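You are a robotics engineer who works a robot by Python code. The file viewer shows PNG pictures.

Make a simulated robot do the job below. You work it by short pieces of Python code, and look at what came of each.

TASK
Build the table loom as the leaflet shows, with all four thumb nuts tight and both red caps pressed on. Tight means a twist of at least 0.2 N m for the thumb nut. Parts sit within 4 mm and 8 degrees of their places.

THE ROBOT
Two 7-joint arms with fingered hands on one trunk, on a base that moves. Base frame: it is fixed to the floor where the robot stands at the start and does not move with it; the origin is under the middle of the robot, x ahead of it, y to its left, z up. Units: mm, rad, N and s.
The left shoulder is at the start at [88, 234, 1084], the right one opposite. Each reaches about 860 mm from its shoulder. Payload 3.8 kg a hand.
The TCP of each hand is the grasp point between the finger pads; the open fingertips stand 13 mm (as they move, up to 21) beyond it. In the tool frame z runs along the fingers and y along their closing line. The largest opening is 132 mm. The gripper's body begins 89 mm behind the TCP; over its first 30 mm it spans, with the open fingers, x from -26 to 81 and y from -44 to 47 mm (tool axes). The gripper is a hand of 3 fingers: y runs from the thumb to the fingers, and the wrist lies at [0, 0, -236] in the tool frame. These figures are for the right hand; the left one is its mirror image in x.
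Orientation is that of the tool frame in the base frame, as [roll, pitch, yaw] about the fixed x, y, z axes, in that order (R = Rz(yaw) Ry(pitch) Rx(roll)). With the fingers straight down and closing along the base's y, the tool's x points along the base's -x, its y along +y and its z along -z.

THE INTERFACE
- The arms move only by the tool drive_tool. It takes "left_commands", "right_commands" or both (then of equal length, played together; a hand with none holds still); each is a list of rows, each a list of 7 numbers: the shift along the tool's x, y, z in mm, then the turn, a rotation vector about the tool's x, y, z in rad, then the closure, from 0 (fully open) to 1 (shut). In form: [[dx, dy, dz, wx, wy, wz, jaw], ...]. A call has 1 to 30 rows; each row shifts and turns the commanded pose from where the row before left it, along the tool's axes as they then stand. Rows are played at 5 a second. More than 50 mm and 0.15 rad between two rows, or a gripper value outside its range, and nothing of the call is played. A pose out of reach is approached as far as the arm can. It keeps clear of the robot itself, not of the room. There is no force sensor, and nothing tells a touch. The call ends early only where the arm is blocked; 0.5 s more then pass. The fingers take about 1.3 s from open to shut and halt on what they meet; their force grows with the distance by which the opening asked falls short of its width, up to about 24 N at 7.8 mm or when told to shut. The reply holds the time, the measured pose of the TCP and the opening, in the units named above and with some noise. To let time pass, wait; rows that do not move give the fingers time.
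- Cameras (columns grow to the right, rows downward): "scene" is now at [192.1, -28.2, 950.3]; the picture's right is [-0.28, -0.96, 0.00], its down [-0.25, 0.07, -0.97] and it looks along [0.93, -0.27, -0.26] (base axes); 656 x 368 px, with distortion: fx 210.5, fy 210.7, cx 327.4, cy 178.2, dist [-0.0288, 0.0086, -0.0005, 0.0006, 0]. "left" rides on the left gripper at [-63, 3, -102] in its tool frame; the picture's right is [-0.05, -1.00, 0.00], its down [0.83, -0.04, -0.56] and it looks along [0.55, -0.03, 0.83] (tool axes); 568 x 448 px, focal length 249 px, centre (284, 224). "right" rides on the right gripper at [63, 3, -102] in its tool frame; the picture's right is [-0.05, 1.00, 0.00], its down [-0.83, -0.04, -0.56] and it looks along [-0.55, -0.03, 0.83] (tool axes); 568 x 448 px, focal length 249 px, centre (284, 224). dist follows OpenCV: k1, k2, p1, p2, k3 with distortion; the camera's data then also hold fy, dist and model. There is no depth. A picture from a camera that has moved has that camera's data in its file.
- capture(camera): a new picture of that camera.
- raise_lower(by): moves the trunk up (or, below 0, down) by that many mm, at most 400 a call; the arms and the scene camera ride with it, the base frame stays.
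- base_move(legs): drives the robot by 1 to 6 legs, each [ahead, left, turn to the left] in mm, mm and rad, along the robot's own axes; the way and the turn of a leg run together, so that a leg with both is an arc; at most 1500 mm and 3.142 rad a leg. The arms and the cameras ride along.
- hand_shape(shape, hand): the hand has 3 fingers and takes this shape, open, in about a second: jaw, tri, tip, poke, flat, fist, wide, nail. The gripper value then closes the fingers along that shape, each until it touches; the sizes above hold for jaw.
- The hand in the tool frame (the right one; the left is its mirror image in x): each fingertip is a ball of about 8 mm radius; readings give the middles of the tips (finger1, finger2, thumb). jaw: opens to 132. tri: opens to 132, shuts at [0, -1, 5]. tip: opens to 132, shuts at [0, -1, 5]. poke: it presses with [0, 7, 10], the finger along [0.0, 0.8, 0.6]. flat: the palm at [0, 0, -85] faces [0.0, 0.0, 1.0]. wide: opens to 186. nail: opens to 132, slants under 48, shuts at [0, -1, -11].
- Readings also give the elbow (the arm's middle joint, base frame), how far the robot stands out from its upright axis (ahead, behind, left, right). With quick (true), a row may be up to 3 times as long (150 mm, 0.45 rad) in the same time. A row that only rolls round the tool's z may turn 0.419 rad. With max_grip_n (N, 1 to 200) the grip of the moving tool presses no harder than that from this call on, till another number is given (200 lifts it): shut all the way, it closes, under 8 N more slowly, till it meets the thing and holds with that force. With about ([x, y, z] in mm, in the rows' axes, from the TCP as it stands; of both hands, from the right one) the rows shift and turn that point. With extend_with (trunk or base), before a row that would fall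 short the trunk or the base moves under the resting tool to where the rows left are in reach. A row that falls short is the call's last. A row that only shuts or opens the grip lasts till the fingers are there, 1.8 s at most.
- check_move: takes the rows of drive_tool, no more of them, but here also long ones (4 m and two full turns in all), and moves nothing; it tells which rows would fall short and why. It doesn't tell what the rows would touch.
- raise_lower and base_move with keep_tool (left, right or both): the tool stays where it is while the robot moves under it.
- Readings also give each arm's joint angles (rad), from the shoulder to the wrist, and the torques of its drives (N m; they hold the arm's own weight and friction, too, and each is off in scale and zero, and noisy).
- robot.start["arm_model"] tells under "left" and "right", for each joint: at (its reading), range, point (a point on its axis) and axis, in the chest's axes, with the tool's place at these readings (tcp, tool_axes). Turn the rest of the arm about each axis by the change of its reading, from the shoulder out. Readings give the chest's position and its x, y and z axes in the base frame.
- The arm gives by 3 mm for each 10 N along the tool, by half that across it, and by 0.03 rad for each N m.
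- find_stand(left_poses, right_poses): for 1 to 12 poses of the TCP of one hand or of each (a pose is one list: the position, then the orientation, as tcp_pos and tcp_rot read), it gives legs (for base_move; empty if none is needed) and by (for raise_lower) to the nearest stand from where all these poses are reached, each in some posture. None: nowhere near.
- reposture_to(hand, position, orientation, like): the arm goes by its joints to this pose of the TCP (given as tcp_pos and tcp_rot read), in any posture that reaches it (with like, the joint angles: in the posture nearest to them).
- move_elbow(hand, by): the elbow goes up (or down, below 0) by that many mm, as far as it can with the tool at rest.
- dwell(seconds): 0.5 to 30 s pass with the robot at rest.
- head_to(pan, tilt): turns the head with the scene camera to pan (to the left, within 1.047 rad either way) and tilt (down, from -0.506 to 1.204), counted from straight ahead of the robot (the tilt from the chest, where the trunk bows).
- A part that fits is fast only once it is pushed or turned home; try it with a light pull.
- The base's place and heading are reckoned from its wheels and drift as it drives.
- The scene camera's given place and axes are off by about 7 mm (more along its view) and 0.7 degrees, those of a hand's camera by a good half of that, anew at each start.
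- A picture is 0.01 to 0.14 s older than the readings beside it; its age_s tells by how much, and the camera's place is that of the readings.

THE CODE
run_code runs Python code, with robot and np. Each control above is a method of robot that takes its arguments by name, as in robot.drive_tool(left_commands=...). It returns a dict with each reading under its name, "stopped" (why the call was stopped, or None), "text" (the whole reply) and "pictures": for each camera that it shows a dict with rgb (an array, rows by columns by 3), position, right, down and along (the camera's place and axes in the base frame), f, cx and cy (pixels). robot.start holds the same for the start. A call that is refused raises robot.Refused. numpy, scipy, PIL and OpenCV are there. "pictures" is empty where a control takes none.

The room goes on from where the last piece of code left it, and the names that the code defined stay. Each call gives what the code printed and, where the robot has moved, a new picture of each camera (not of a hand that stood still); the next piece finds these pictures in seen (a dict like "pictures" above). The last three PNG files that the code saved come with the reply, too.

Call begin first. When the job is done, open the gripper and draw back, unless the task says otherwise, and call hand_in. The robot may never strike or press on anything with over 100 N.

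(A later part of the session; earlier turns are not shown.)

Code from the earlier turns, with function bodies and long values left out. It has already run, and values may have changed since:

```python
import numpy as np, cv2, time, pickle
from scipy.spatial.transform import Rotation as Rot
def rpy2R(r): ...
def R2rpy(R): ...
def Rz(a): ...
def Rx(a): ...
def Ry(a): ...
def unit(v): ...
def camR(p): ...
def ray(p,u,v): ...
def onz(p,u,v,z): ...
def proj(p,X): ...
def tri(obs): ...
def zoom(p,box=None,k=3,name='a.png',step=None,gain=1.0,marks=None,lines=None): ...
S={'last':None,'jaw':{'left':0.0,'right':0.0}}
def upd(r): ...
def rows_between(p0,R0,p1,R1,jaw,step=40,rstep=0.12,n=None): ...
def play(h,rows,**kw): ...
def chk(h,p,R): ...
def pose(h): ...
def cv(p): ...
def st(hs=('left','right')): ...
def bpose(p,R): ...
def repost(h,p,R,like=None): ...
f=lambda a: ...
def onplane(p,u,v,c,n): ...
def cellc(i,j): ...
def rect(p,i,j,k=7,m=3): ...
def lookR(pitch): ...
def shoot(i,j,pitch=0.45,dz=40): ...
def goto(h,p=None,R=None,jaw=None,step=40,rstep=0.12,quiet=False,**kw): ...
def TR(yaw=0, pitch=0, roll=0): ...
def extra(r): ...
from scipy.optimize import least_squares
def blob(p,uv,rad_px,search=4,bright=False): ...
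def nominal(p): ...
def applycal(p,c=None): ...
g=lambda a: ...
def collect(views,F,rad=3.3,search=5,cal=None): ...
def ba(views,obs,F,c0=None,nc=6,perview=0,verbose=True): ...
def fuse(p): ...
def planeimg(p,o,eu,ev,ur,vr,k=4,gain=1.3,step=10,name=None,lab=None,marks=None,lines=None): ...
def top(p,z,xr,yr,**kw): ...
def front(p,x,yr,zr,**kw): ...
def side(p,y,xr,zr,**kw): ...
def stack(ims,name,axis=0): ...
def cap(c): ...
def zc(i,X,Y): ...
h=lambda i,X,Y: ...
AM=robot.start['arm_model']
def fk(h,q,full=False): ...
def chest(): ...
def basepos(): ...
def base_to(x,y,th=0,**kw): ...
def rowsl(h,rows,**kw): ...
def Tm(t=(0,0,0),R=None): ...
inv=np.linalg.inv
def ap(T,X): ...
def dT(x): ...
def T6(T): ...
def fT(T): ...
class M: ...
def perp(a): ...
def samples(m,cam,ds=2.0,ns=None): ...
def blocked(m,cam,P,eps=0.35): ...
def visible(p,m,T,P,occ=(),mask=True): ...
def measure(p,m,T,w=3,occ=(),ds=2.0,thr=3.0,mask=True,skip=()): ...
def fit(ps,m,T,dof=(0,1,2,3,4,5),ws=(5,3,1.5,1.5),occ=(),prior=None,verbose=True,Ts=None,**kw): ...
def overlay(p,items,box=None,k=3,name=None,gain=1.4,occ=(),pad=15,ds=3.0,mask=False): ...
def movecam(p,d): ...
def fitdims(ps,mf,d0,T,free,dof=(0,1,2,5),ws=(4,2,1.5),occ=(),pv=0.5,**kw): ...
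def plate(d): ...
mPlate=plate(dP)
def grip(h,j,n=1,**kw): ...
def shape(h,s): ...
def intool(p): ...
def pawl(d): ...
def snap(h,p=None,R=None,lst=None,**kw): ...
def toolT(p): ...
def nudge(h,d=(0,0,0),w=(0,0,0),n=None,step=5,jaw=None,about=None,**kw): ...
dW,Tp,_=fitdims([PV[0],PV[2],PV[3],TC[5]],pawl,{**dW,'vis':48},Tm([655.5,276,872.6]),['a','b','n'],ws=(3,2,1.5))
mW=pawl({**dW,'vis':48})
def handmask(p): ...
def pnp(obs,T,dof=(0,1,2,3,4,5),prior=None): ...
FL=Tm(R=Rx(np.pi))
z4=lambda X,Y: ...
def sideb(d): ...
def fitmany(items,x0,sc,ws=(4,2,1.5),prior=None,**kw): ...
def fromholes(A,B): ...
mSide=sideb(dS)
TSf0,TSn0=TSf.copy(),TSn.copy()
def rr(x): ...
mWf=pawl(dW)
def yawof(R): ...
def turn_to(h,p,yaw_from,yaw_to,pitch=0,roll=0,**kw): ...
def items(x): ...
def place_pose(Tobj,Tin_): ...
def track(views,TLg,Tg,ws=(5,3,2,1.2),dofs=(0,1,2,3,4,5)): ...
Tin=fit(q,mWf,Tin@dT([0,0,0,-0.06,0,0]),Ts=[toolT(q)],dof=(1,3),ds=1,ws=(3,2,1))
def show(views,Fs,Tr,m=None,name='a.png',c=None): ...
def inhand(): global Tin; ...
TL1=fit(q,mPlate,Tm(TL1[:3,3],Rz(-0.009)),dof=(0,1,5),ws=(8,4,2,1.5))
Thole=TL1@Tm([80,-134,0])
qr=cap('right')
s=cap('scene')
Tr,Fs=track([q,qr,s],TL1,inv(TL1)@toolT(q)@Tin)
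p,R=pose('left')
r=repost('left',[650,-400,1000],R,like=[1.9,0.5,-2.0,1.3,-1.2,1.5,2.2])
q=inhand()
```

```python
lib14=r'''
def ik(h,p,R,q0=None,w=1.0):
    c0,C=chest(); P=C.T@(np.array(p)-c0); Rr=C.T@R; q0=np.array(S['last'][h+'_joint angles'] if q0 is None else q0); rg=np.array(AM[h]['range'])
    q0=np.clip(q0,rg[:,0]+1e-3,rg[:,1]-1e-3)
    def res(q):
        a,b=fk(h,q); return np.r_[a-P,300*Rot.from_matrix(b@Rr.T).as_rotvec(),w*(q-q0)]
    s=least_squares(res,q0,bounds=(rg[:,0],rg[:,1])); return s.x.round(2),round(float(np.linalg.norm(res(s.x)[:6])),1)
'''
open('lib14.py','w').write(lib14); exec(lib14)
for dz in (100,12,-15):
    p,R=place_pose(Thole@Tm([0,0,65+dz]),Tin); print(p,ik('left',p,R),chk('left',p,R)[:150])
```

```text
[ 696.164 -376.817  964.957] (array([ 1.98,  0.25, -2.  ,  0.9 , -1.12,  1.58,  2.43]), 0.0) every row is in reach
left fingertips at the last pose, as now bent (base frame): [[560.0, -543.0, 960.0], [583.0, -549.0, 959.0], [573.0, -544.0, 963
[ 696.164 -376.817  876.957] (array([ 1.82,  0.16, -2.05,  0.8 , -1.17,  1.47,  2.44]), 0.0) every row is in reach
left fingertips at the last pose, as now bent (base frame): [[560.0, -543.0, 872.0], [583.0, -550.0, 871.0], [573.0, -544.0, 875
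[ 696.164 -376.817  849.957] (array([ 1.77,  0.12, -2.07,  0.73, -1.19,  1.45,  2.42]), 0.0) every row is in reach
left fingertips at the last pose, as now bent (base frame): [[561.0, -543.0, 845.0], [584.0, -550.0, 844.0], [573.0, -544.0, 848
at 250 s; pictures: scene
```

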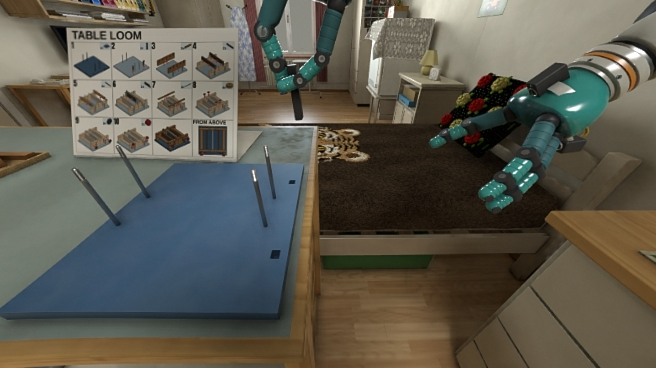

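```python
goto('left',[690,-395,1030],quiet=True)
upd(robot.raise_lower(by=-60)); st()
q=inhand(); TL1=fit(q,mPlate,TL1,dof=(0,1,5),ws=(8,4,2,1.5)); Thole=TL1@Tm([80,-134,0])
p,R=place_pose(Thole@Tm([0,0,65+60]),Tin); goto('left',p,R,step=30)
p,R=place_pose(Thole@Tm([0,0,65+12]),Tin); goto('left',p,R,step=20)
goto('right',[690,-530,860],TR(np.pi/2,0,0.9),step=25)
q=inhand(); qr=cap('right'); s=cap('scene'); st()
Tr,Fs=track([q,qr,s],TL1,inv(TL1)@toolT(q)@Tin); print('foot',ap(Tr,[0,0,-65])); show([q,qr,s],Fs,Tr)
```

```text
left [ 689.4 -393.4  970. ] x [ 0.998 -0.026 -0.051] z [-0.038  0.36  -0.932] w 0.0 jaw q [2.271, 0.518, -1.768, 1.246, -1.21, 1.672, 2.628] elb [ 540. -231. 1248.]
right [ 618.6 -637.6  842.6] x [ 0.003 -0.697 -0.717] z [ 0.002  0.717 -0.697] w 132.1 jaw q [0.702, 1.054, -0.284, 1.813, 1.782, -1.318, -2.613] elb [ 355. -942.  968.]
t 253.1 base [ 162.5 -446.6] -0.003 trunk [-422.0, 59.0] chest [ 189. -445. 1126.]
inhand [-1.74 -1.53 20.53 | -0.4518 -0.0554 0.0092]
fit [616.47 -251.81 817.83 | 0.0000 0.0000 -0.0098] n 575 inl 0.78 med 0.18 sd [0.047 0.066 0.   ]
goto left [ 694.  -376.9  926.3] err [-2.  -0.6  1.3] [ 0.003 -0.001  0.005] w 0.0
goto left [ 696.8 -374.4  876.5] err [ 0.9  1.8 -0.5] [ 0.001  0.    -0.005] w 0.0
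goto right [ 689.8 -530.1  862.2] err [-0.2 -0.1  2.2] [-0.004 -0.002  0.001] w 132.1
inhand [-1.74 -1.48 20.51 | -0.4427 -0.0553 0.0095]
left [ 696.8 -374.3  876.2] x [ 0.998 -0.011 -0.056] z [-0.045  0.44  -0.897] w 0.0 jaw q [2.133, 0.436, -1.859, 1.204, -1.307, 1.592, 2.66] elb [ 553. -246. 1193.]
right [ 689.7 -530.2  862.2] x [ 0.002 -0.625 -0.781] z [ 0.001  0.781 -0.625] w 132.1 jaw q [0.993, 0.796, -0.433, 1.588, 1.691, -1.297, -2.538] elb [ 439. -862.  947.]
t 259.1 base [ 162.6 -446.6] -0.003 trunk [-422.0, 59.0] chest [ 189. -445. 1126.]
  plate [616.61 -251.58 816.83 | -0.0022 0.0012 -0.0097]
  plate [616.19 -251.62 817.46 | 0.0025 0.0004 -0.0083]
  plate [615.77 -252.88 816.37 | -0.0011 -0.0021 -0.0104]
fit [82.34 -132.41 75.38 | 0.0029 0.0253 -0.0173] n 429 inl 0.82 med 0.19 sd [0.215 0.155 0.177 0.004 0.004 0.011]
foot [  80.697 -132.211   10.402]
at 259 s; pictures: scene, right, left, a.png
```

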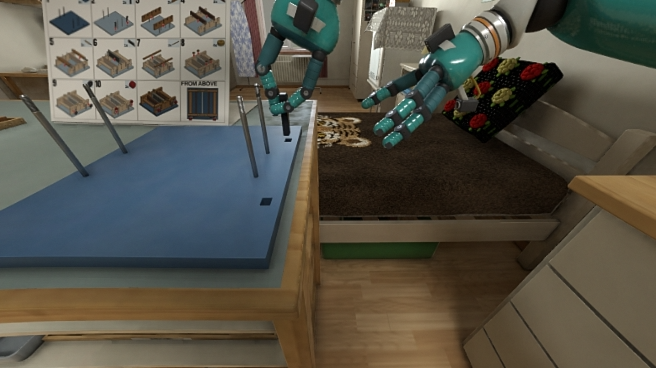

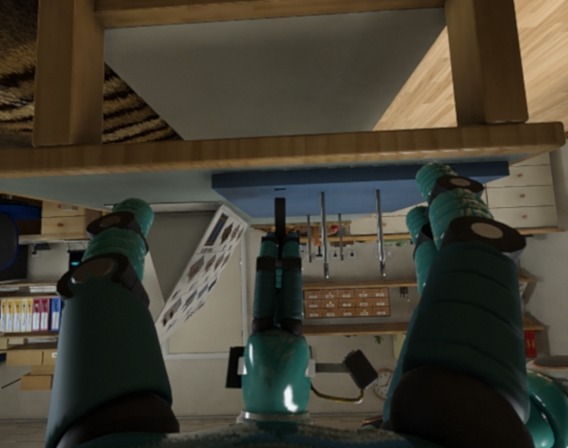

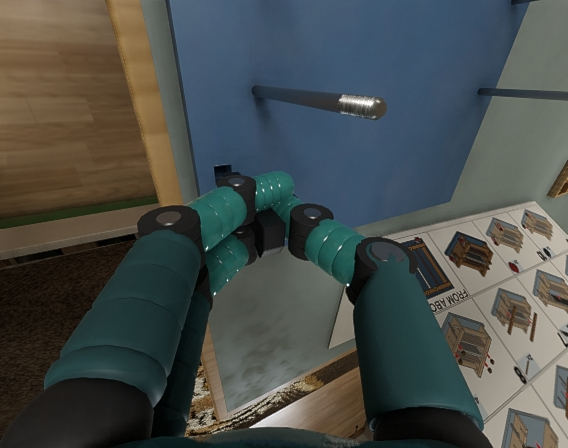

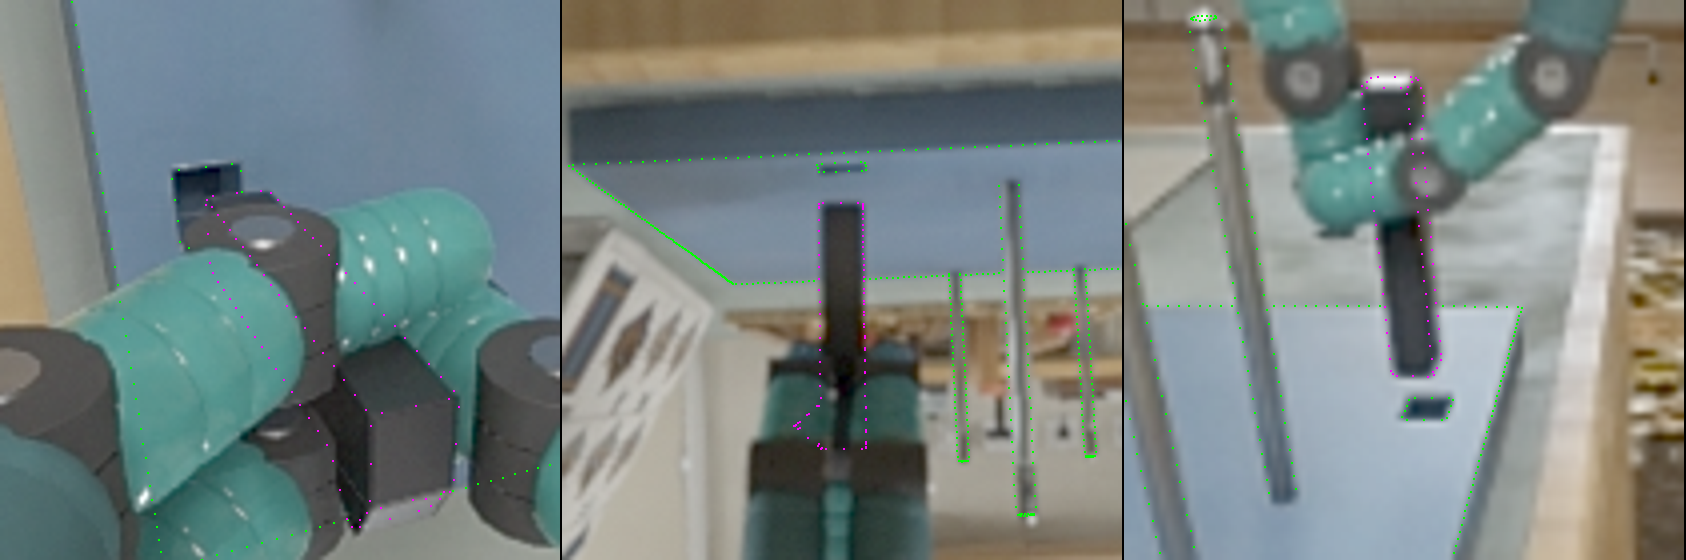

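```python
def correct(h,Tcur,Twant,Fr,gain=1.0,**kw):
    """move the held thing from Tcur to Twant (both in the frame Fr)"""
    A=Fr@Tcur;B=Fr@Twant; D=B@inv(A); p,R=pose(h); T1=D@Tm(p,R)
    return rowsl(h,rows_between(p,R,T1[:3,3],T1[:3,:3],S['jaw'][h],step=kw.pop('step',4),rstep=0.04),**kw)
def look():
    global Tr,Fs,VW,Tin
    q=snap('left'); qr=cap('right'); s=cap('scene'); VW=[q,qr,s]
    Tr,Fs=track(VW,TL1,Tr,ws=(3,2,1.2)); print('foot',ap(Tr,[0,0,-65]),'tcp',q['tcp'][0]); show(VW,Fs,Tr)
for i in range(2):
    Tw=Tm([80,-134,65+2.5]); correct('left',Tr,Tw,TL1); Tr=Tw; look()
```

```text
plate [616.50 -252.48 816.85 | -0.0038 0.0012 -0.0090]
  plate [616.17 -251.77 817.48 | 0.0024 0.0004 -0.0084]
  plate [615.76 -252.88 816.37 | -0.0012 -0.0020 -0.0104]
fit [81.75 -134.31 66.18 | -0.0113 0.0174 -0.0102] n 428 inl 0.69 med 0.26 sd [0.245 0.183 0.275 0.004 0.005 0.011]
foot [  80.613 -135.039    1.191] tcp [ 695.788 -378.253  868.001]
  plate [616.23 -252.21 817.20 | -0.0029 0.0006 -0.0098]
  plate [616.12 -251.70 817.44 | 0.0024 0.0003 -0.0085]
  plate [615.77 -252.88 816.36 | -0.0010 -0.0021 -0.0103]
fit [79.90 -134.05 66.65 | -0.0045 -0.0012 0.0077] n 402 inl 0.63 med 0.26 sd [0.292 0.156 0.265 0.004 0.007 0.013]
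foot [  79.976 -134.344    1.654] tcp [ 693.801 -377.851  870.351]
at 262 s; pictures: scene, left, a.png
```

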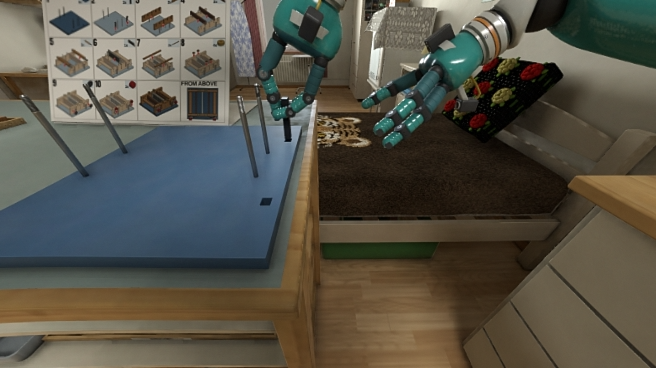

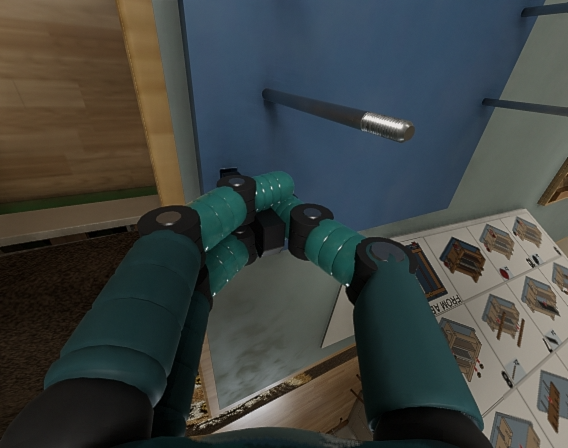

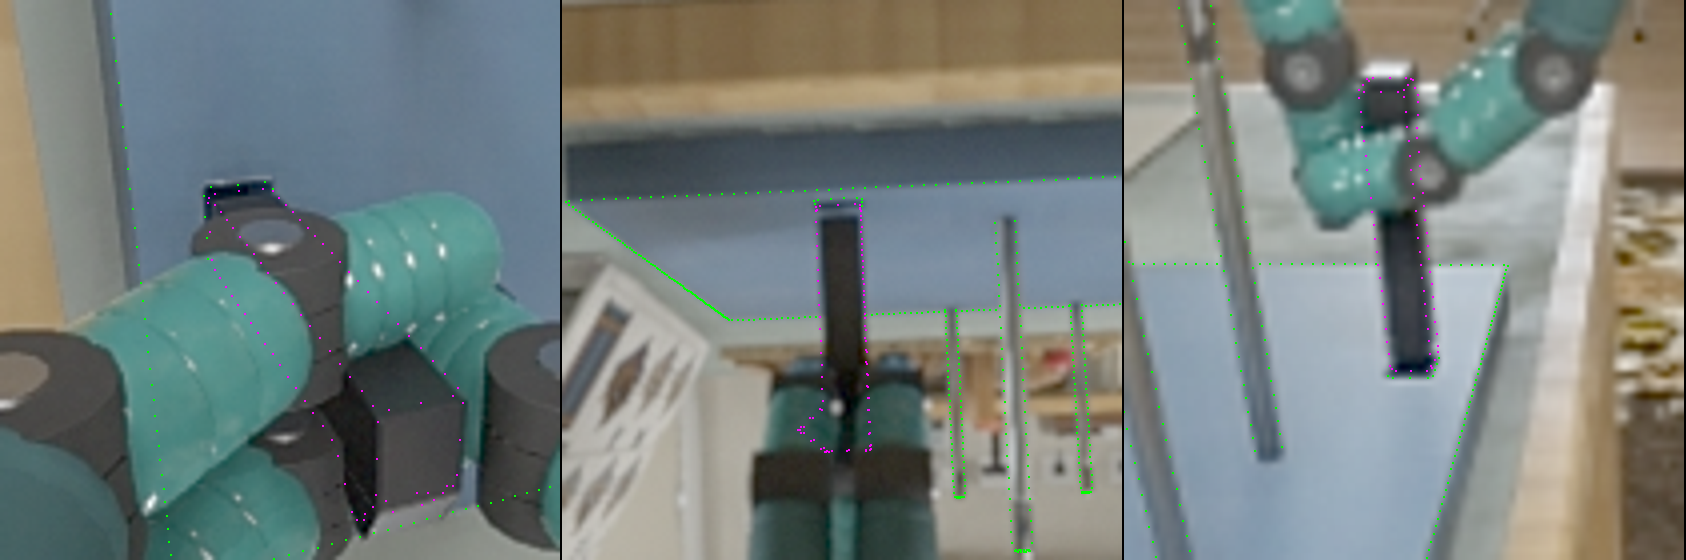

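```python
nudge('left',(0,0.2,-7),step=1.5); Tr=Tm([0,0.2,-7])@Tr; look()
```

```text
plate [616.21 -251.76 817.61 | -0.0028 0.0013 -0.0091]
  plate [616.13 -251.67 817.44 | 0.0024 0.0003 -0.0085]
  plate [615.76 -252.89 816.39 | -0.0012 -0.0022 -0.0104]
fit [78.11 -135.14 62.36 | 0.0209 -0.0302 0.0109] n 390 inl 0.72 med 0.23 sd [0.231 0.143 0.227 0.004 0.004 0.014]
foot [  80.065 -133.768   -2.6  ] tcp [ 693.203 -377.375  863.685]
at 263 s; pictures: scene, left, a.png
```

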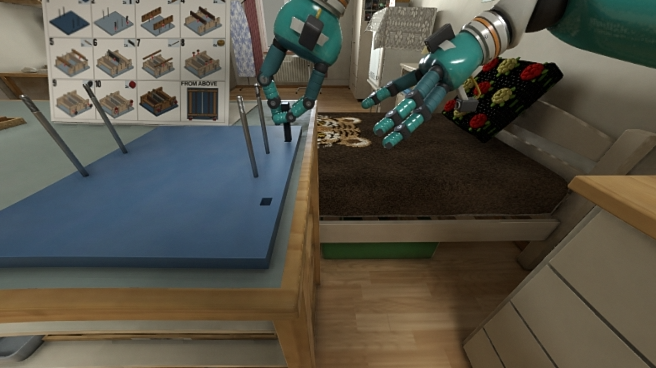

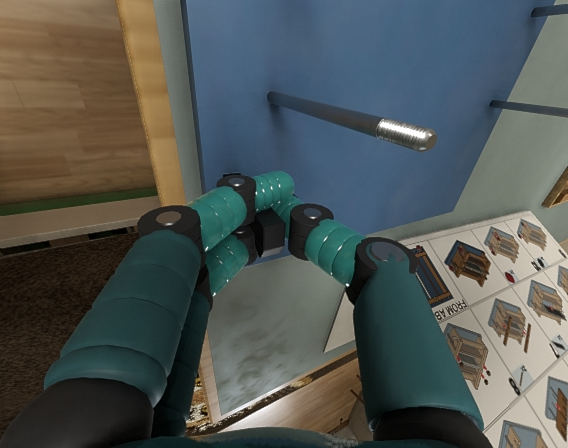

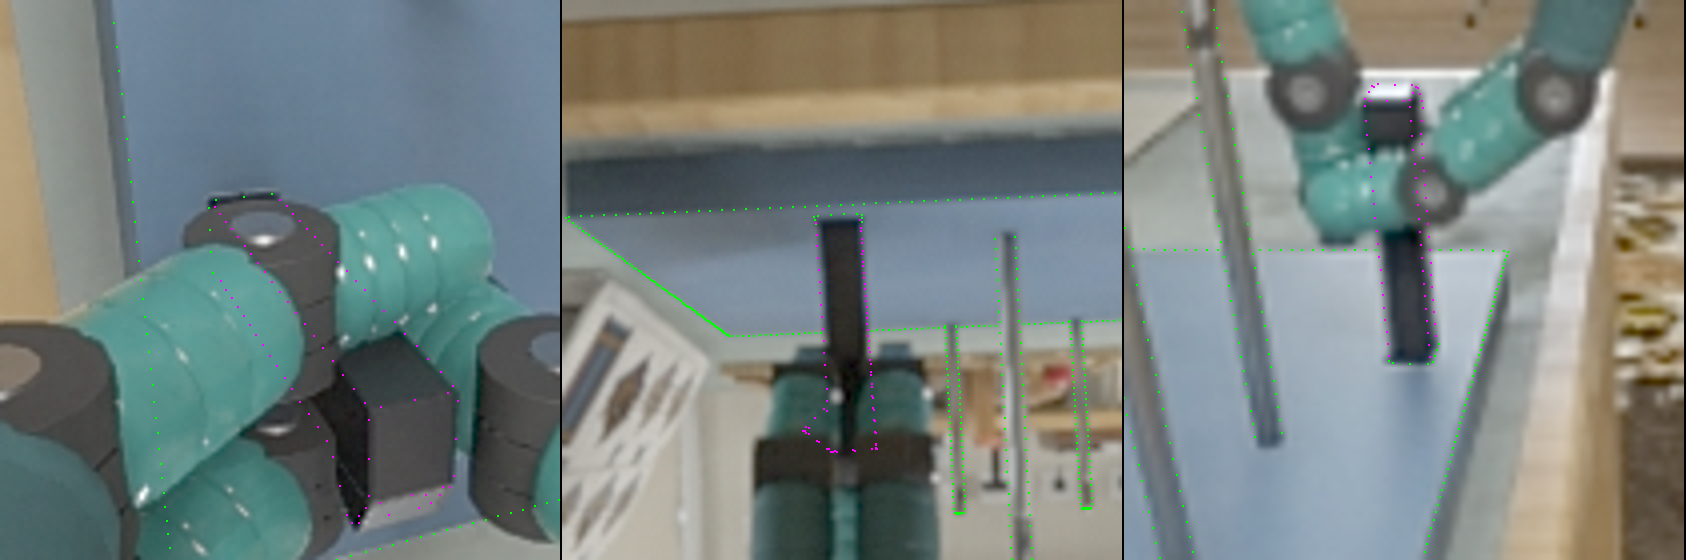

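```python
mWv=pawl({**dW,'vis':50}); mWfull=mWf
nudge('left',(0.8,0,-10),step=1.5); Tr=Tm([80,-134,52]); mWf=mWv; look(); mWf=mWfull; print(S['last']['left_joint torques'],S['last']['left_fingertips'])
```

```text
plate [616.09 -252.20 817.34 | 0.0014 -0.0000 -0.0090]
  plate [616.13 -251.66 817.46 | 0.0023 0.0003 -0.0084]
  plate [615.64 -253.02 816.56 | -0.0020 -0.0021 -0.0109]
fit [79.68 -133.53 52.60 | 0.0010 -0.0071 0.0054] n 265 inl 0.74 med 0.23 sd [0.31  0.168 0.3   0.006 0.008 0.012]
foot [  80.137 -133.462  -12.396] tcp [ 693.802 -377.125  853.941]
[23.82, 6.1, 4.67, -2.59, -0.18, 0.36, -0.11] [[-12.3, 2.3, 4.6], [11.3, 1.8, 5.4], [-0.3, -1.5, 2.9]]
at 266 s; pictures: scene, left, a.png
```

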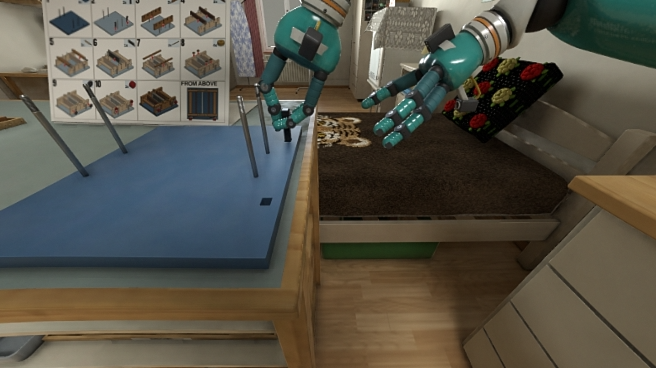

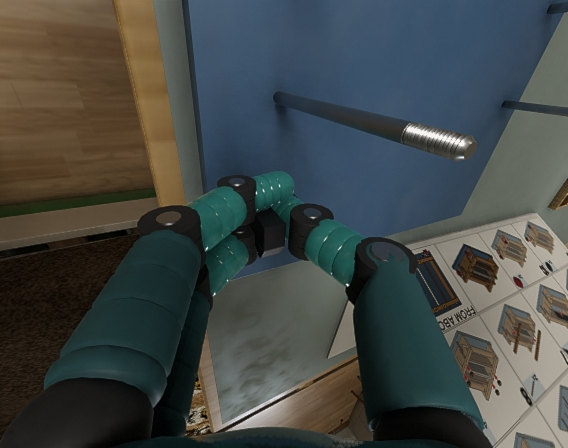

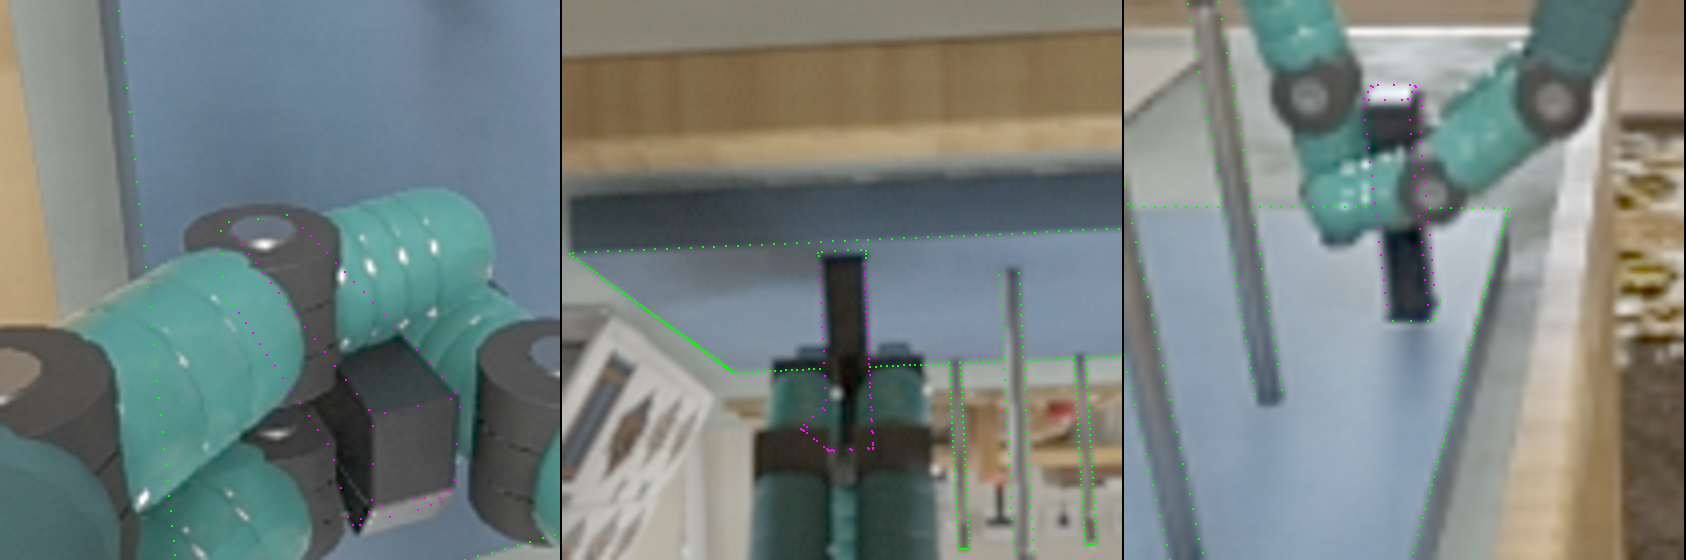

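```python
lib15=r'''
def jac(h):
    q=S['last'][h+'_joint angles']; P,R,pts,axs=fk(h,q,True); c0,C=chest()
    return np.array([np.r_[C@np.cross(a,P-p)/1000,C@a] for p,a in zip(pts,axs)])   # 7x6
def tq(h): return np.array(S['last'][h+'_joint torques'])
def force(h,t0):
    """rough force that the world puts on the hand, against the torques t0"""
    J=jac(h); W=np.array([1,1,1,1,3,3,3.]); A=np.vstack([J*W[:,None],np.diag([0,0,0,3,3,3.])]); b=np.r_[-(tq(h)-t0)*W,np.zeros(6)]
    return np.linalg.lstsq(A,b,rcond=None)[0]
def probe(h,d,n,flim=15,t0=None,verbose=True):
    t0=tq(h) if t0 is None else t0; u=unit(d); p0=pose(h)[0]; log=[]
    for i in range(n):
        nudge(h,d,n=1); F_=force(h,t0); log.append(F_)
        if verbose: print(i,(pose(h)[0]-p0).round(1),'F',F_[:3].round(1),'M',F_[3:].round(2))
        if -F_[:3]@u>flim or S['last'].get('stopped'): break
    return np.array(log)
'''
open('lib15.py','w').write(lib15); exec(lib15)
t0=tq('left'); probe('left',(0,0,-1),7,flim=12);
mWf=mWv; look(); mWf=mWfull
```

```text
0 [ 0.1 -0.1 -0.5] F [0.1 0.  2.7] M [-0.08  0.01  0.  ]
1 [ 0.2 -0.1 -0.7] F [ 0.1 -0.2  4.2] M [-0.08 -0.01  0.04]
2 [-0.1 -1.5 -2.8] F [ 0.4 -0.5  6.5] M [-0.1   0.    0.03]
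3 [-0.4 -0.5 -3. ] F [ 0.3 -0.4  8.3] M [-0.11  0.01  0.01]
4 [-0.4 -0.5 -3.1] F [ 0.7 -0.5  7.6] M [-0.06  0.02  0.03]
5 [ 0.1 -1.4 -3.6] F [ 0.2 -1.6  9.1] M [-0.02  0.01  0.02]
6 [-0.9 -0.8 -7. ] F [ 0.6 -0.1  3.2] M [-0.13  0.04  0.06]
  plate [616.13 -251.74 817.17 | -0.0004 0.0014 -0.0093]
  plate [616.10 -251.60 817.65 | 0.0030 0.0003 -0.0086]
  plate [615.72 -252.99 816.50 | -0.0016 -0.0021 -0.0108]
fit [79.55 -134.71 52.26 | 0.0065 -0.0030 0.0102] n 252 inl 0.79 med 0.25 sd [0.368 0.214 0.304 0.009 0.009 0.017]
foot [  79.745 -134.283  -12.738] tcp [ 693.432 -377.114  847.124]
at 269 s; pictures: scene, left, a.png
```

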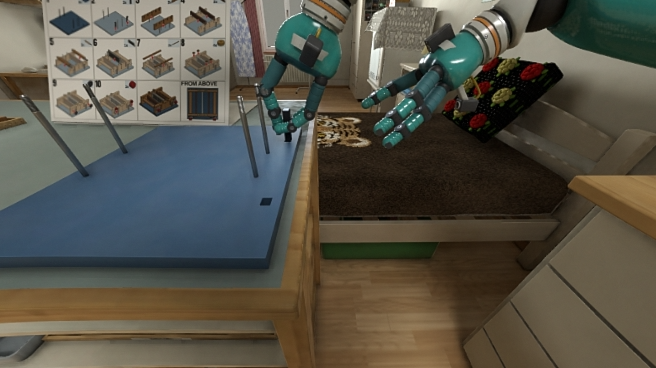

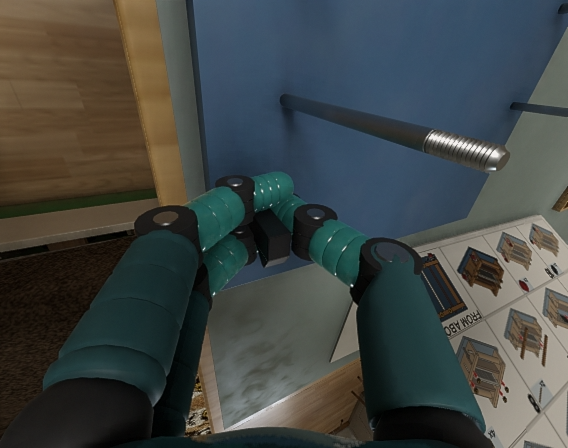

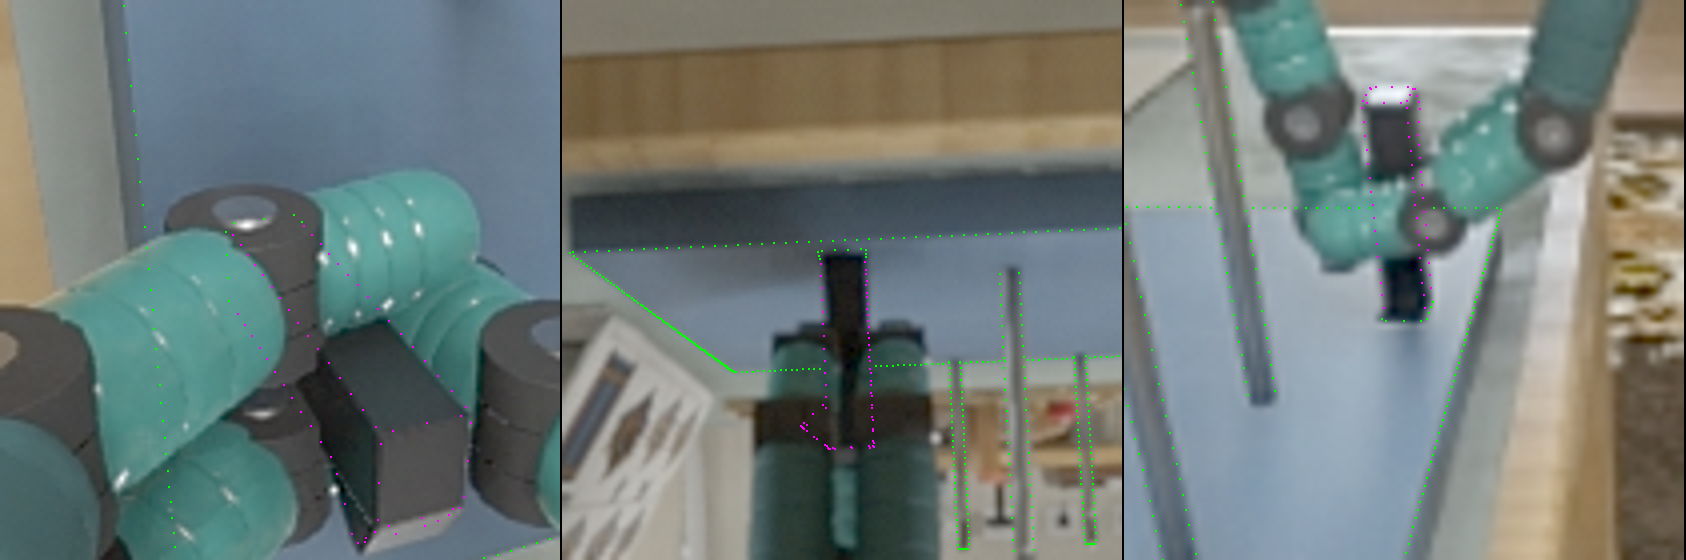

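```python
t0=tq('left')
for j in (0.95,0.9,0.85,0.8,0.72):
    grip('left',j); print(force('left',t0).round(1))
mWf=mWv; look(); mWf=mWfull
```

```text
grip left 0.95 w 7.6 [[-12.0, 11.8, 4.8], [12.7, 8.7, 3.9], [0.2, -12.0, 4.0]] 
[-0.1  3.4  0.5  0.1 -0.  -0. ]
grip left 0.9 w 13.4 [[-12.0, 17.4, 6.0], [12.0, 11.7, 4.3], [0.3, -16.9, 4.2]] 
[-0.   6.6  1.9  0.1 -0.  -0. ]
grip left 0.85 w 21.6 [[-12.4, 18.3, 5.0], [11.7, 23.2, 6.4], [-0.3, -18.2, 3.5]] 
[ 1.4  6.2  1.5  0.1 -0.   0. ]
grip left 0.8 w 25.9 [[-11.6, 19.8, 5.0], [11.7, 23.2, 6.4], [-0.2, -22.0, 4.1]] 
[ 1.1  7.2  2.6  0.  -0.  -0. ]
grip left 0.72 w 39.8 [[-12.7, 28.2, 4.8], [12.4, 27.3, 4.8], [-0.7, -28.2, 4.1]] 
[ 0.2  7.7  3.9 -0.   0.  -0. ]
  plate [617.82 -255.57 818.36 | -0.0079 0.0030 -0.0216]
  plate [616.52 -255.39 817.55 | 0.0027 0.0005 -0.0188]
  plate [616.56 -256.27 816.62 | -0.0022 -0.0018 -0.0230]
fit [78.82 -138.40 52.51 | 0.0800 0.0024 0.2126] n 266 inl 0.70 med 0.23 sd [0.588 0.164 0.335 0.006 0.015 0.019]
foot [  78.111 -133.261  -12.28 ] tcp [ 694.337 -373.679  848.512]
at 276 s; pictures: scene, left, a.png
```

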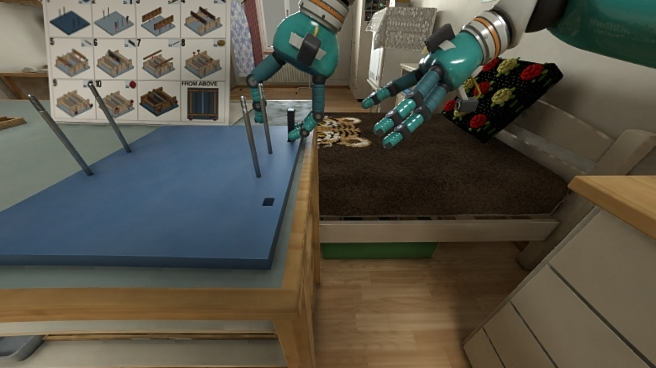

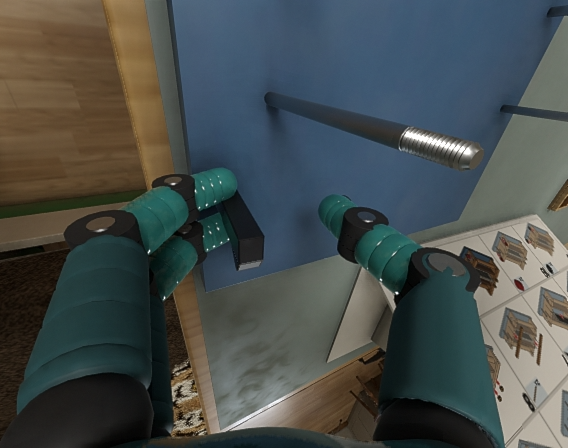

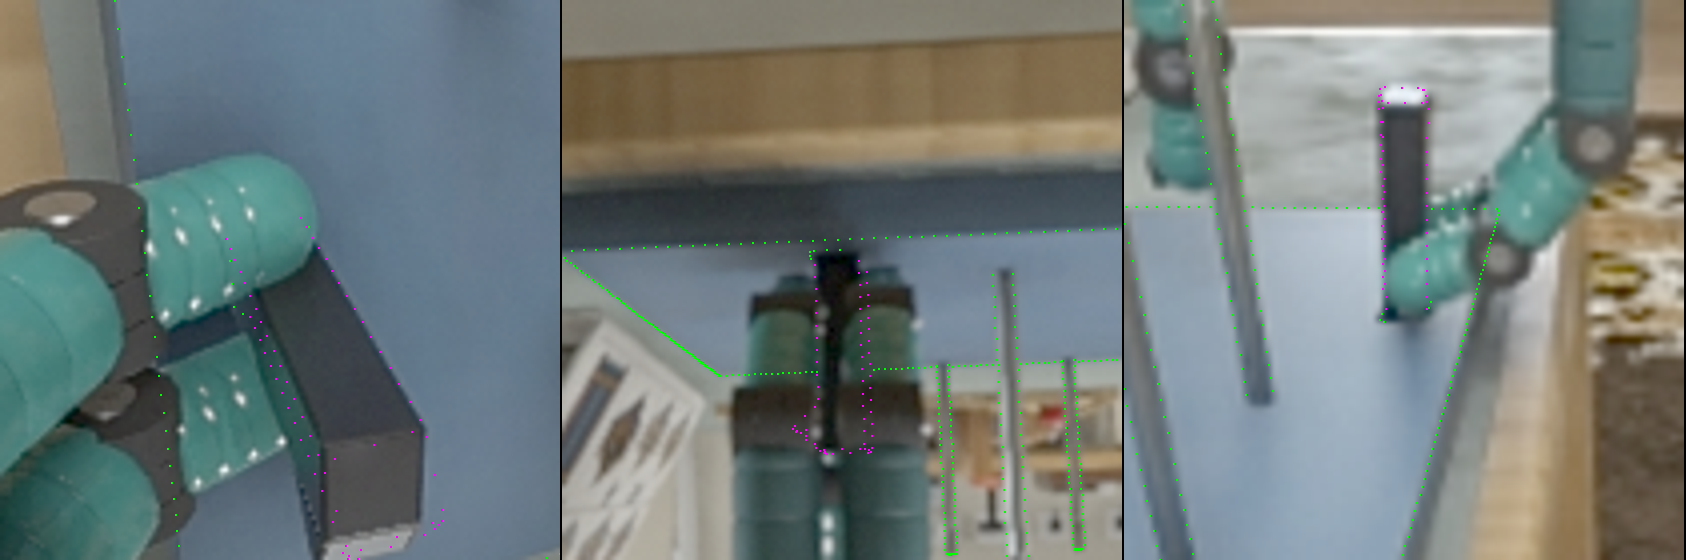

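```python
for j in (0.66,0.6,0.54):
    grip('left',j); print(force('left',t0).round(1))
TL1=Fs[1].copy(); TL1=Tm(TL1[:3,3],Rz(-0.021)); Tr=Tm([80,-134,52.3])
mWf=mWv; look(); mWf=mWfull
```

```text
grip left 0.66 w 51.6 [[-12.3, 36.9, 5.6], [11.9, 37.2, 5.9], [0.6, -31.5, 4.0]] 
[-0.1  0.9  1.9 -0.  -0.  -0. ]
grip left 0.6 w 53.6 [[-12.3, 35.5, 5.5], [11.9, 37.2, 5.9], [-0.6, -35.3, 4.4]] 
[-0.4 -2.3  1.6  0.1 -0.  -0. ]
grip left 0.54 w 59.2 [[-11.0, 37.0, 5.1], [11.9, 37.2, 5.9], [-0.8, -39.1, 3.8]] 
[-0.3 -0.2  1.6  0.1 -0.  -0. ]
  plate [617.01 -254.82 816.50 | 0.0019 -0.0012 -0.0207]
  plate [617.14 -255.72 816.95 | 0.0013 0.0009 -0.0202]
  plate [616.47 -256.30 816.63 | -0.0027 -0.0015 -0.0233]
fit [80.79 -133.29 51.76 | -0.0137 0.0164 -0.0235] n 383 inl 0.81 med 0.15 sd [0.302 0.19  0.285 0.006 0.009 0.01 ]
foot [  79.715 -134.166  -13.23 ] tcp [ 693.228 -375.957  847.958]
at 280 s; pictures: scene, left, a.png
```

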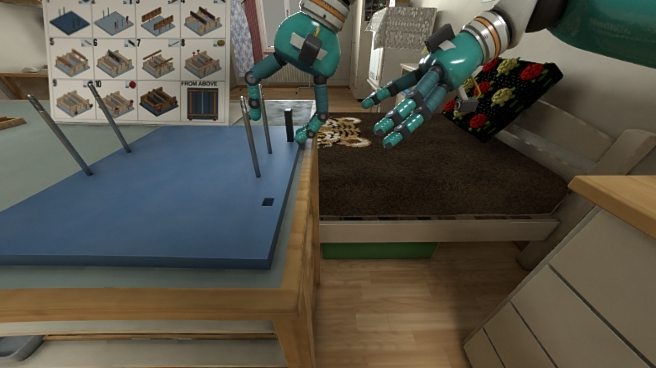

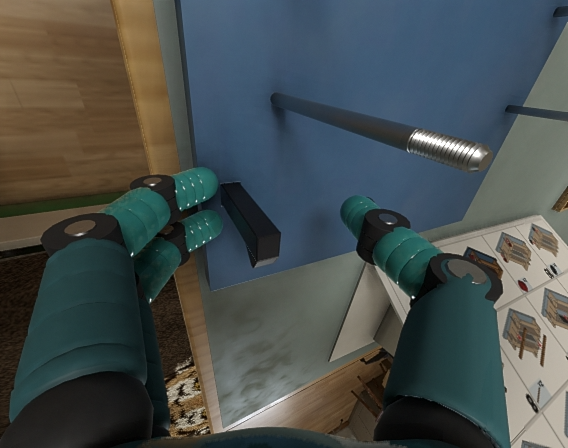

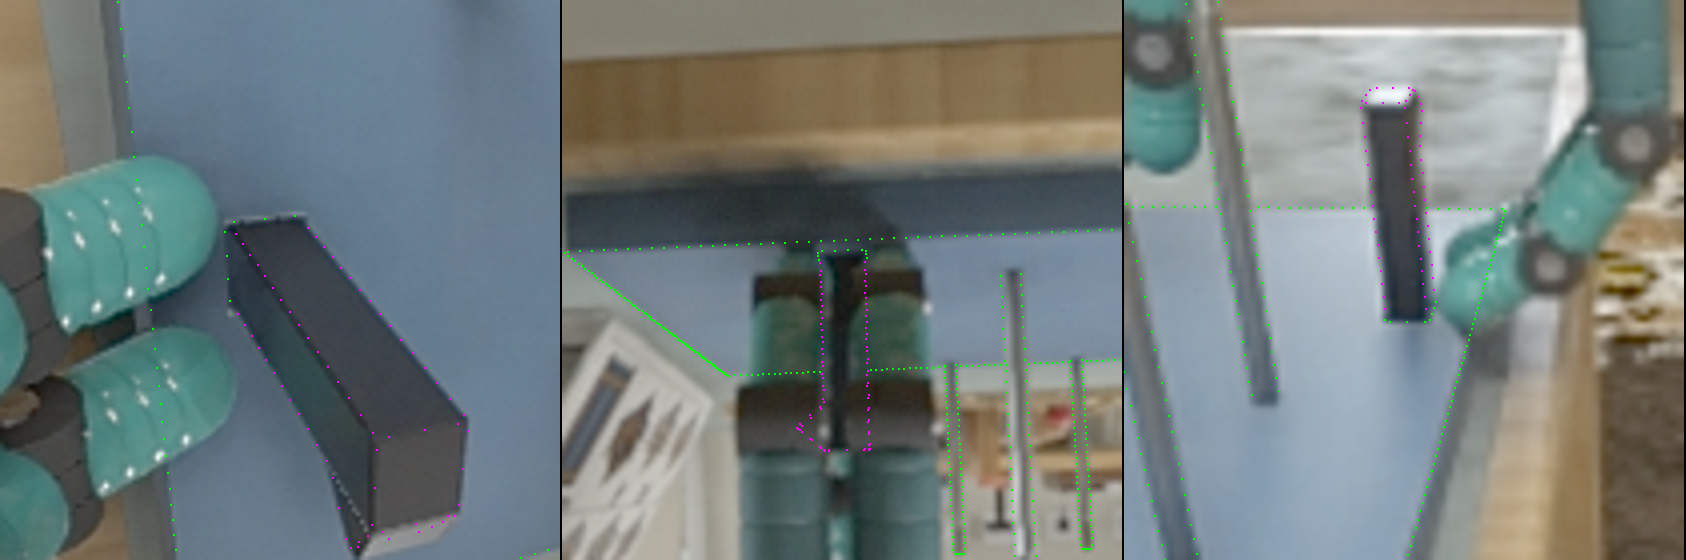

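```python
nudge('left',(0,-3,10),step=5); nudge('left',(0,0,100),step=20)
goto('right',[520,-660,1050],TR(np.pi/2,0,0.4),quiet=True,step=30)
goto('left',[640,-250,1020],TR(np.pi),quiet=True,step=30)
q=snap('left'); TL1=fit(q,mPlate,TL1,dof=(0,1,5)); 
upd(robot.raise_lower(by=60)); st()
base_to(160,60)
# tilted grasps for the second pawl
for pit in (0.7,0.9,-0.7,-0.9):
    for yw in (0,np.pi):
        print(pit,round(yw,1),ik('left',[656,335,853],TR(yw,pit),q0=[1.86,.94,-2,1.56,-1.2,1.0,2.4 if yw else -0.7]))
```

```text
fit [616.57 -255.83 817.55 | 0.0000 0.0000 -0.0206] n 705 inl 0.75 med 0.23 sd [0.044 0.114 0.   ]
left [ 637.4 -249.7 1076.8] x [ 1.    -0.007 -0.002] z [-0.002 -0.003 -1.   ] w 60.8 jaw q [1.765, 1.094, -1.319, 1.649, -1.302, 1.634, 2.512] elb [ 443.  -26. 1286.]
right [ 522.6 -662.1 1105.9] x [ 0.001 -0.918 -0.396] z [-0.007  0.396 -0.918] w 132.1 jaw q [0.99, 1.157, -0.215, 2.054, 1.916, -1.845, -2.016] elb [ 380. -944. 1140.]
t 287.9 base [ 166.6 -445.1] -0.003 trunk [-482.0, 0.0] chest [ 146. -446. 1184.]
base (array([159.767,  59.428]), 0.006000000000000005) 
0.7 0 (array([ 1.34,  1.27, -1.71,  2.1 , -2.7 ,  0.92,  0.1 ]), 0.0)
0.7 3.1 (array([ 1.01,  1.26, -1.3 ,  2.1 , -2.65,  1.02,  3.  ]), 0.0)
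0.9 0 (array([ 0.34,  0.92, -0.48,  2.11, -2.86,  1.11, -0.67]), 14.7)
0.9 3.1 (array([ 0.34,  0.92, -0.48,  2.11, -2.86,  1.11,  2.47]), 14.7)
-0.7 0 (array([ 1.45,  0.4 , -1.71,  0.19, -1.12,  1.94, -1.53]), 20.0)
-0.7 3.1 (array([ 1.45,  0.4 , -1.71,  0.19, -1.12,  1.94,  1.61]), 20.0)
-0.9 0 (array([ 1.48,  0.36, -2.39,  0.2 , -0.48,  2.01, -1.58]), 54.4)
-0.9 3.1 (array([ 1.48,  0.36, -2.39,  0.2 , -0.47,  2.01,  1.56]), 54.4)
at 293 s; pictures: scene, right, left
```

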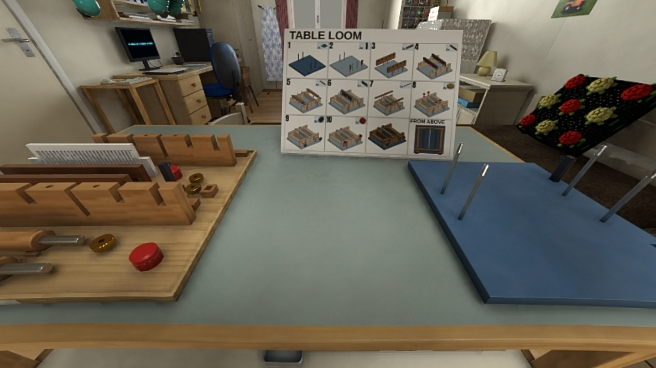

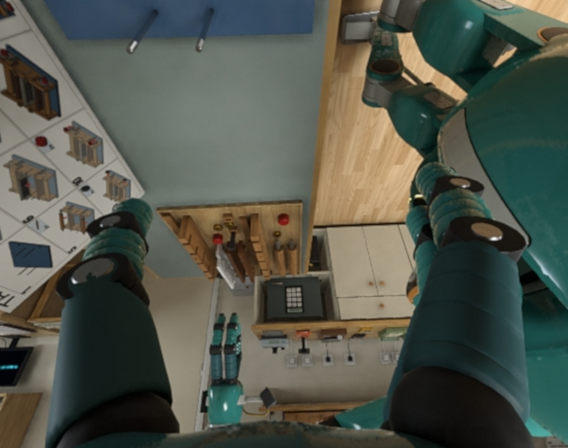

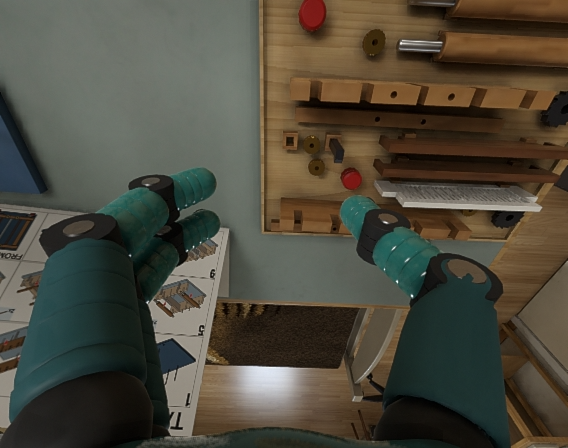

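```python
goto('right',[470,-230,1150],TR(np.pi/2,0,0.4),quiet=True)
grip('left',0.78)
V=[]; snap('left',[670,315,940],TR(np.pi),V); snap('left',[660,350,925],TR(np.pi),V)
def regtray(V,refs):
    """shift of the tray against the first survey, from parts still on it"""
    def items(x): return [(p,m,Tm(np.r_[x[:2],0])@Tm([650,420,0],Rz(x[2]))@Tm([-650,-420,0])@T,()) for p in V for m,T in refs]
    x=fitmany(items,S.get('trayx',np.zeros(3)),[1,1,.005],ws=(8,5,3,1.5),ds=4); S['trayx']=x; print('tray',x)
    return Tm(np.r_[x[:2],0])@Tm([650,420,0],Rz(x[2]))@Tm([-650,-420,0])
S['trayx']=np.array([3,-1,-.002])
DT=regtray(V,[(mSide,TSf0),(mSide,TSn0)])
Tp=fit(V,mW,DT@Tm([654,337,872.6]),dof=(0,1,5),ds=1)
goto('left',Tp[:3,3]+[0,2.3,22],TR(np.pi+0.02),step=15)
q=snap('left'); Tq=fit(q,mW,Tp,dof=(0,1),ds=1); print(fT(FL@inv(toolT(q))@Tq))
stack([overlay(p,[(mW,Tp)],k=5,pad=25,gain=1.8) for p in V]+[overlay(q,[(mW,Tq)],k=5,pad=25,gain=1.8)],'a.png',1)
```

```text
grip left 0.78 w 30.0 [[-11.7, 23.1, 5.4], [11.2, 23.4, 5.0], [-0.1, -23.5, 4.4]] 
fitmany med 0.42 inl 0.58 [153, 42, 157, 72]
tray [ 5.911 -0.563 -0.01 ]
fit [664.66 336.19 872.60 | 0.0000 0.0000 0.0225] n 391 inl 0.76 med 0.17 sd [0.121 0.049 0.008]
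goto left [664.8 339.  894.5] err [ 0.1  0.5 -0.1] [-0.002  0.001  0.005] w 30.0
fit [664.36 336.62 872.60 | 0.0000 0.0000 0.0225] n 173 inl 0.77 med 0.22 sd [0.242 0.052]
[-0.97 -2.73 -22.36 | 0.0018 -0.0009 -0.0004]
at 302 s; pictures: scene, right, left, a.png
```

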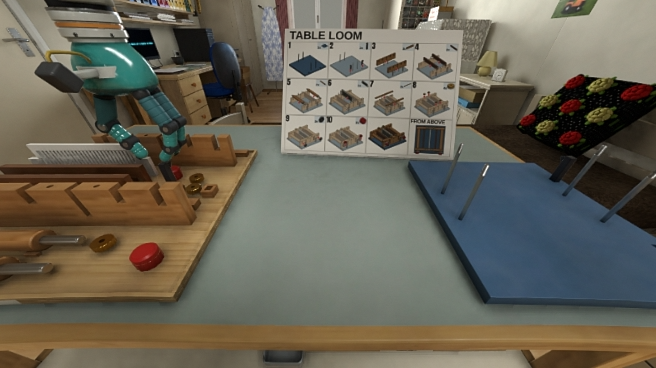

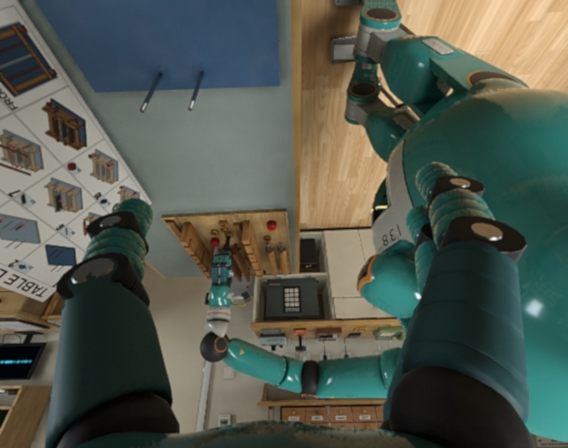

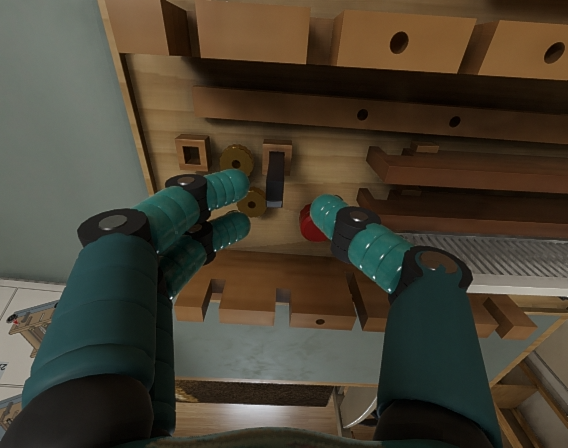

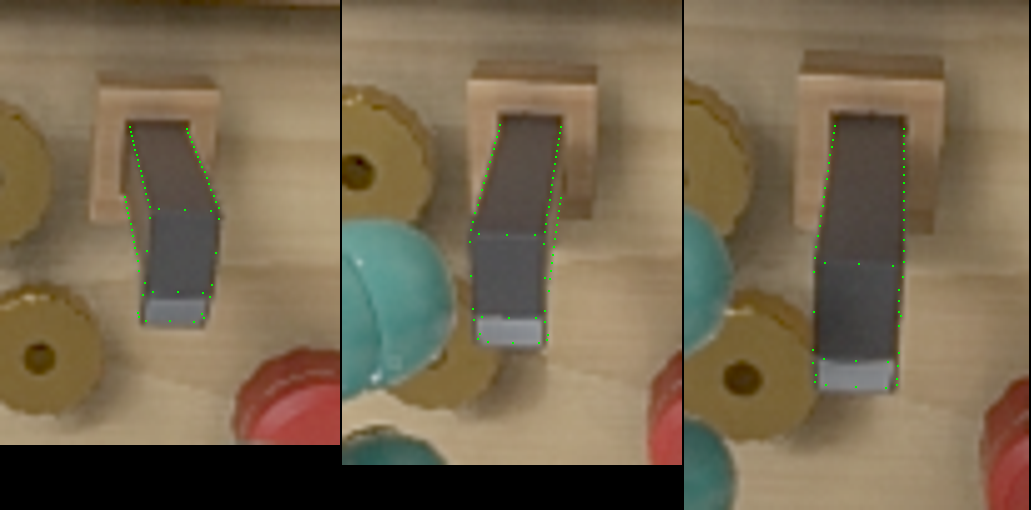

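```python
nudge('left',(-0.8,0,-40.5),step=10)
qa=snap('left'); Ta=fit(qa,mW,Tq,dof=(0,1),ds=1); e=FL@inv(toolT(qa))@Ta; print(fT(e))
nudge('left',(e[0,3],e[1,3]+2.3,0),n=1)
qa=snap('left'); Ta=fit(qa,mW,Tq,dof=(0,1),ds=1); e=FL@inv(toolT(qa))@Ta; print(fT(e))
grip('left',1.0,max_grip_n=4); grip('left',1.0,2)
t0=tq('left'); nudge('left',(0,0,24),step=4); print(force('left',t0)); nudge('left',(0,0,40),step=10)
q=snap('left'); print(q['tips'])
Tin=inv(toolT(qa))@Ta
Tin=fit(q,mWf,Tin,Ts=[toolT(q)],dof=(0,1,3,4,5),ds=1,ws=(3,2,1),prior=[2,2,2,.1,.03,.1]); print(fT(FL@Tin))
stack([overlay(qa,[(mW,Ta)],k=5,pad=35,gain=1.8),overlay(q,[(mWf,toolT(q)@Tin)],k=5,pad=35,gain=1.8)],'a.png',1)
```

```text
fit [663.31 337.33 872.60 | 0.0000 0.0000 0.0225] n 205 inl 0.64 med 0.29 sd [0.179 0.042]
[-0.43 -3.53 17.61 | 0.0012 0.0003 -0.0017]
fit [664.07 336.59 872.60 | 0.0000 0.0000 0.0225] n 169 inl 0.76 med 0.15 sd [0.188 0.039]
[-0.48 -2.16 17.73 | 0.0016 -0.0001 -0.0012]
grip left 1.0 w 2.2 [[-12.0, 8.1, 4.9], [12.2, 11.9, 4.8], [0.0, -10.9, 3.9]] 
grip left 1.0 w 2.6 [[-12.0, 8.1, 4.9], [11.7, 11.9, 6.3], [-0.6, -9.3, 3.7]] 
[-0.624  0.565 -0.741 -0.023 -0.059  0.005]
[[-12.0, 8.1, 4.9], [12.3, 11.1, 4.8], [0.7, -9.1, 3.6]]
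fit [0.86 3.38 -17.73 | -3.0620 0.2730 -0.0359] n 140 inl 0.93 med 0.12 sd [0.122 0.094 0.002 0.003 0.008]
[0.86 -3.38 17.73 | 0.0674 0.0234 0.1777]
at 310 s; pictures: scene, left, a.png
```

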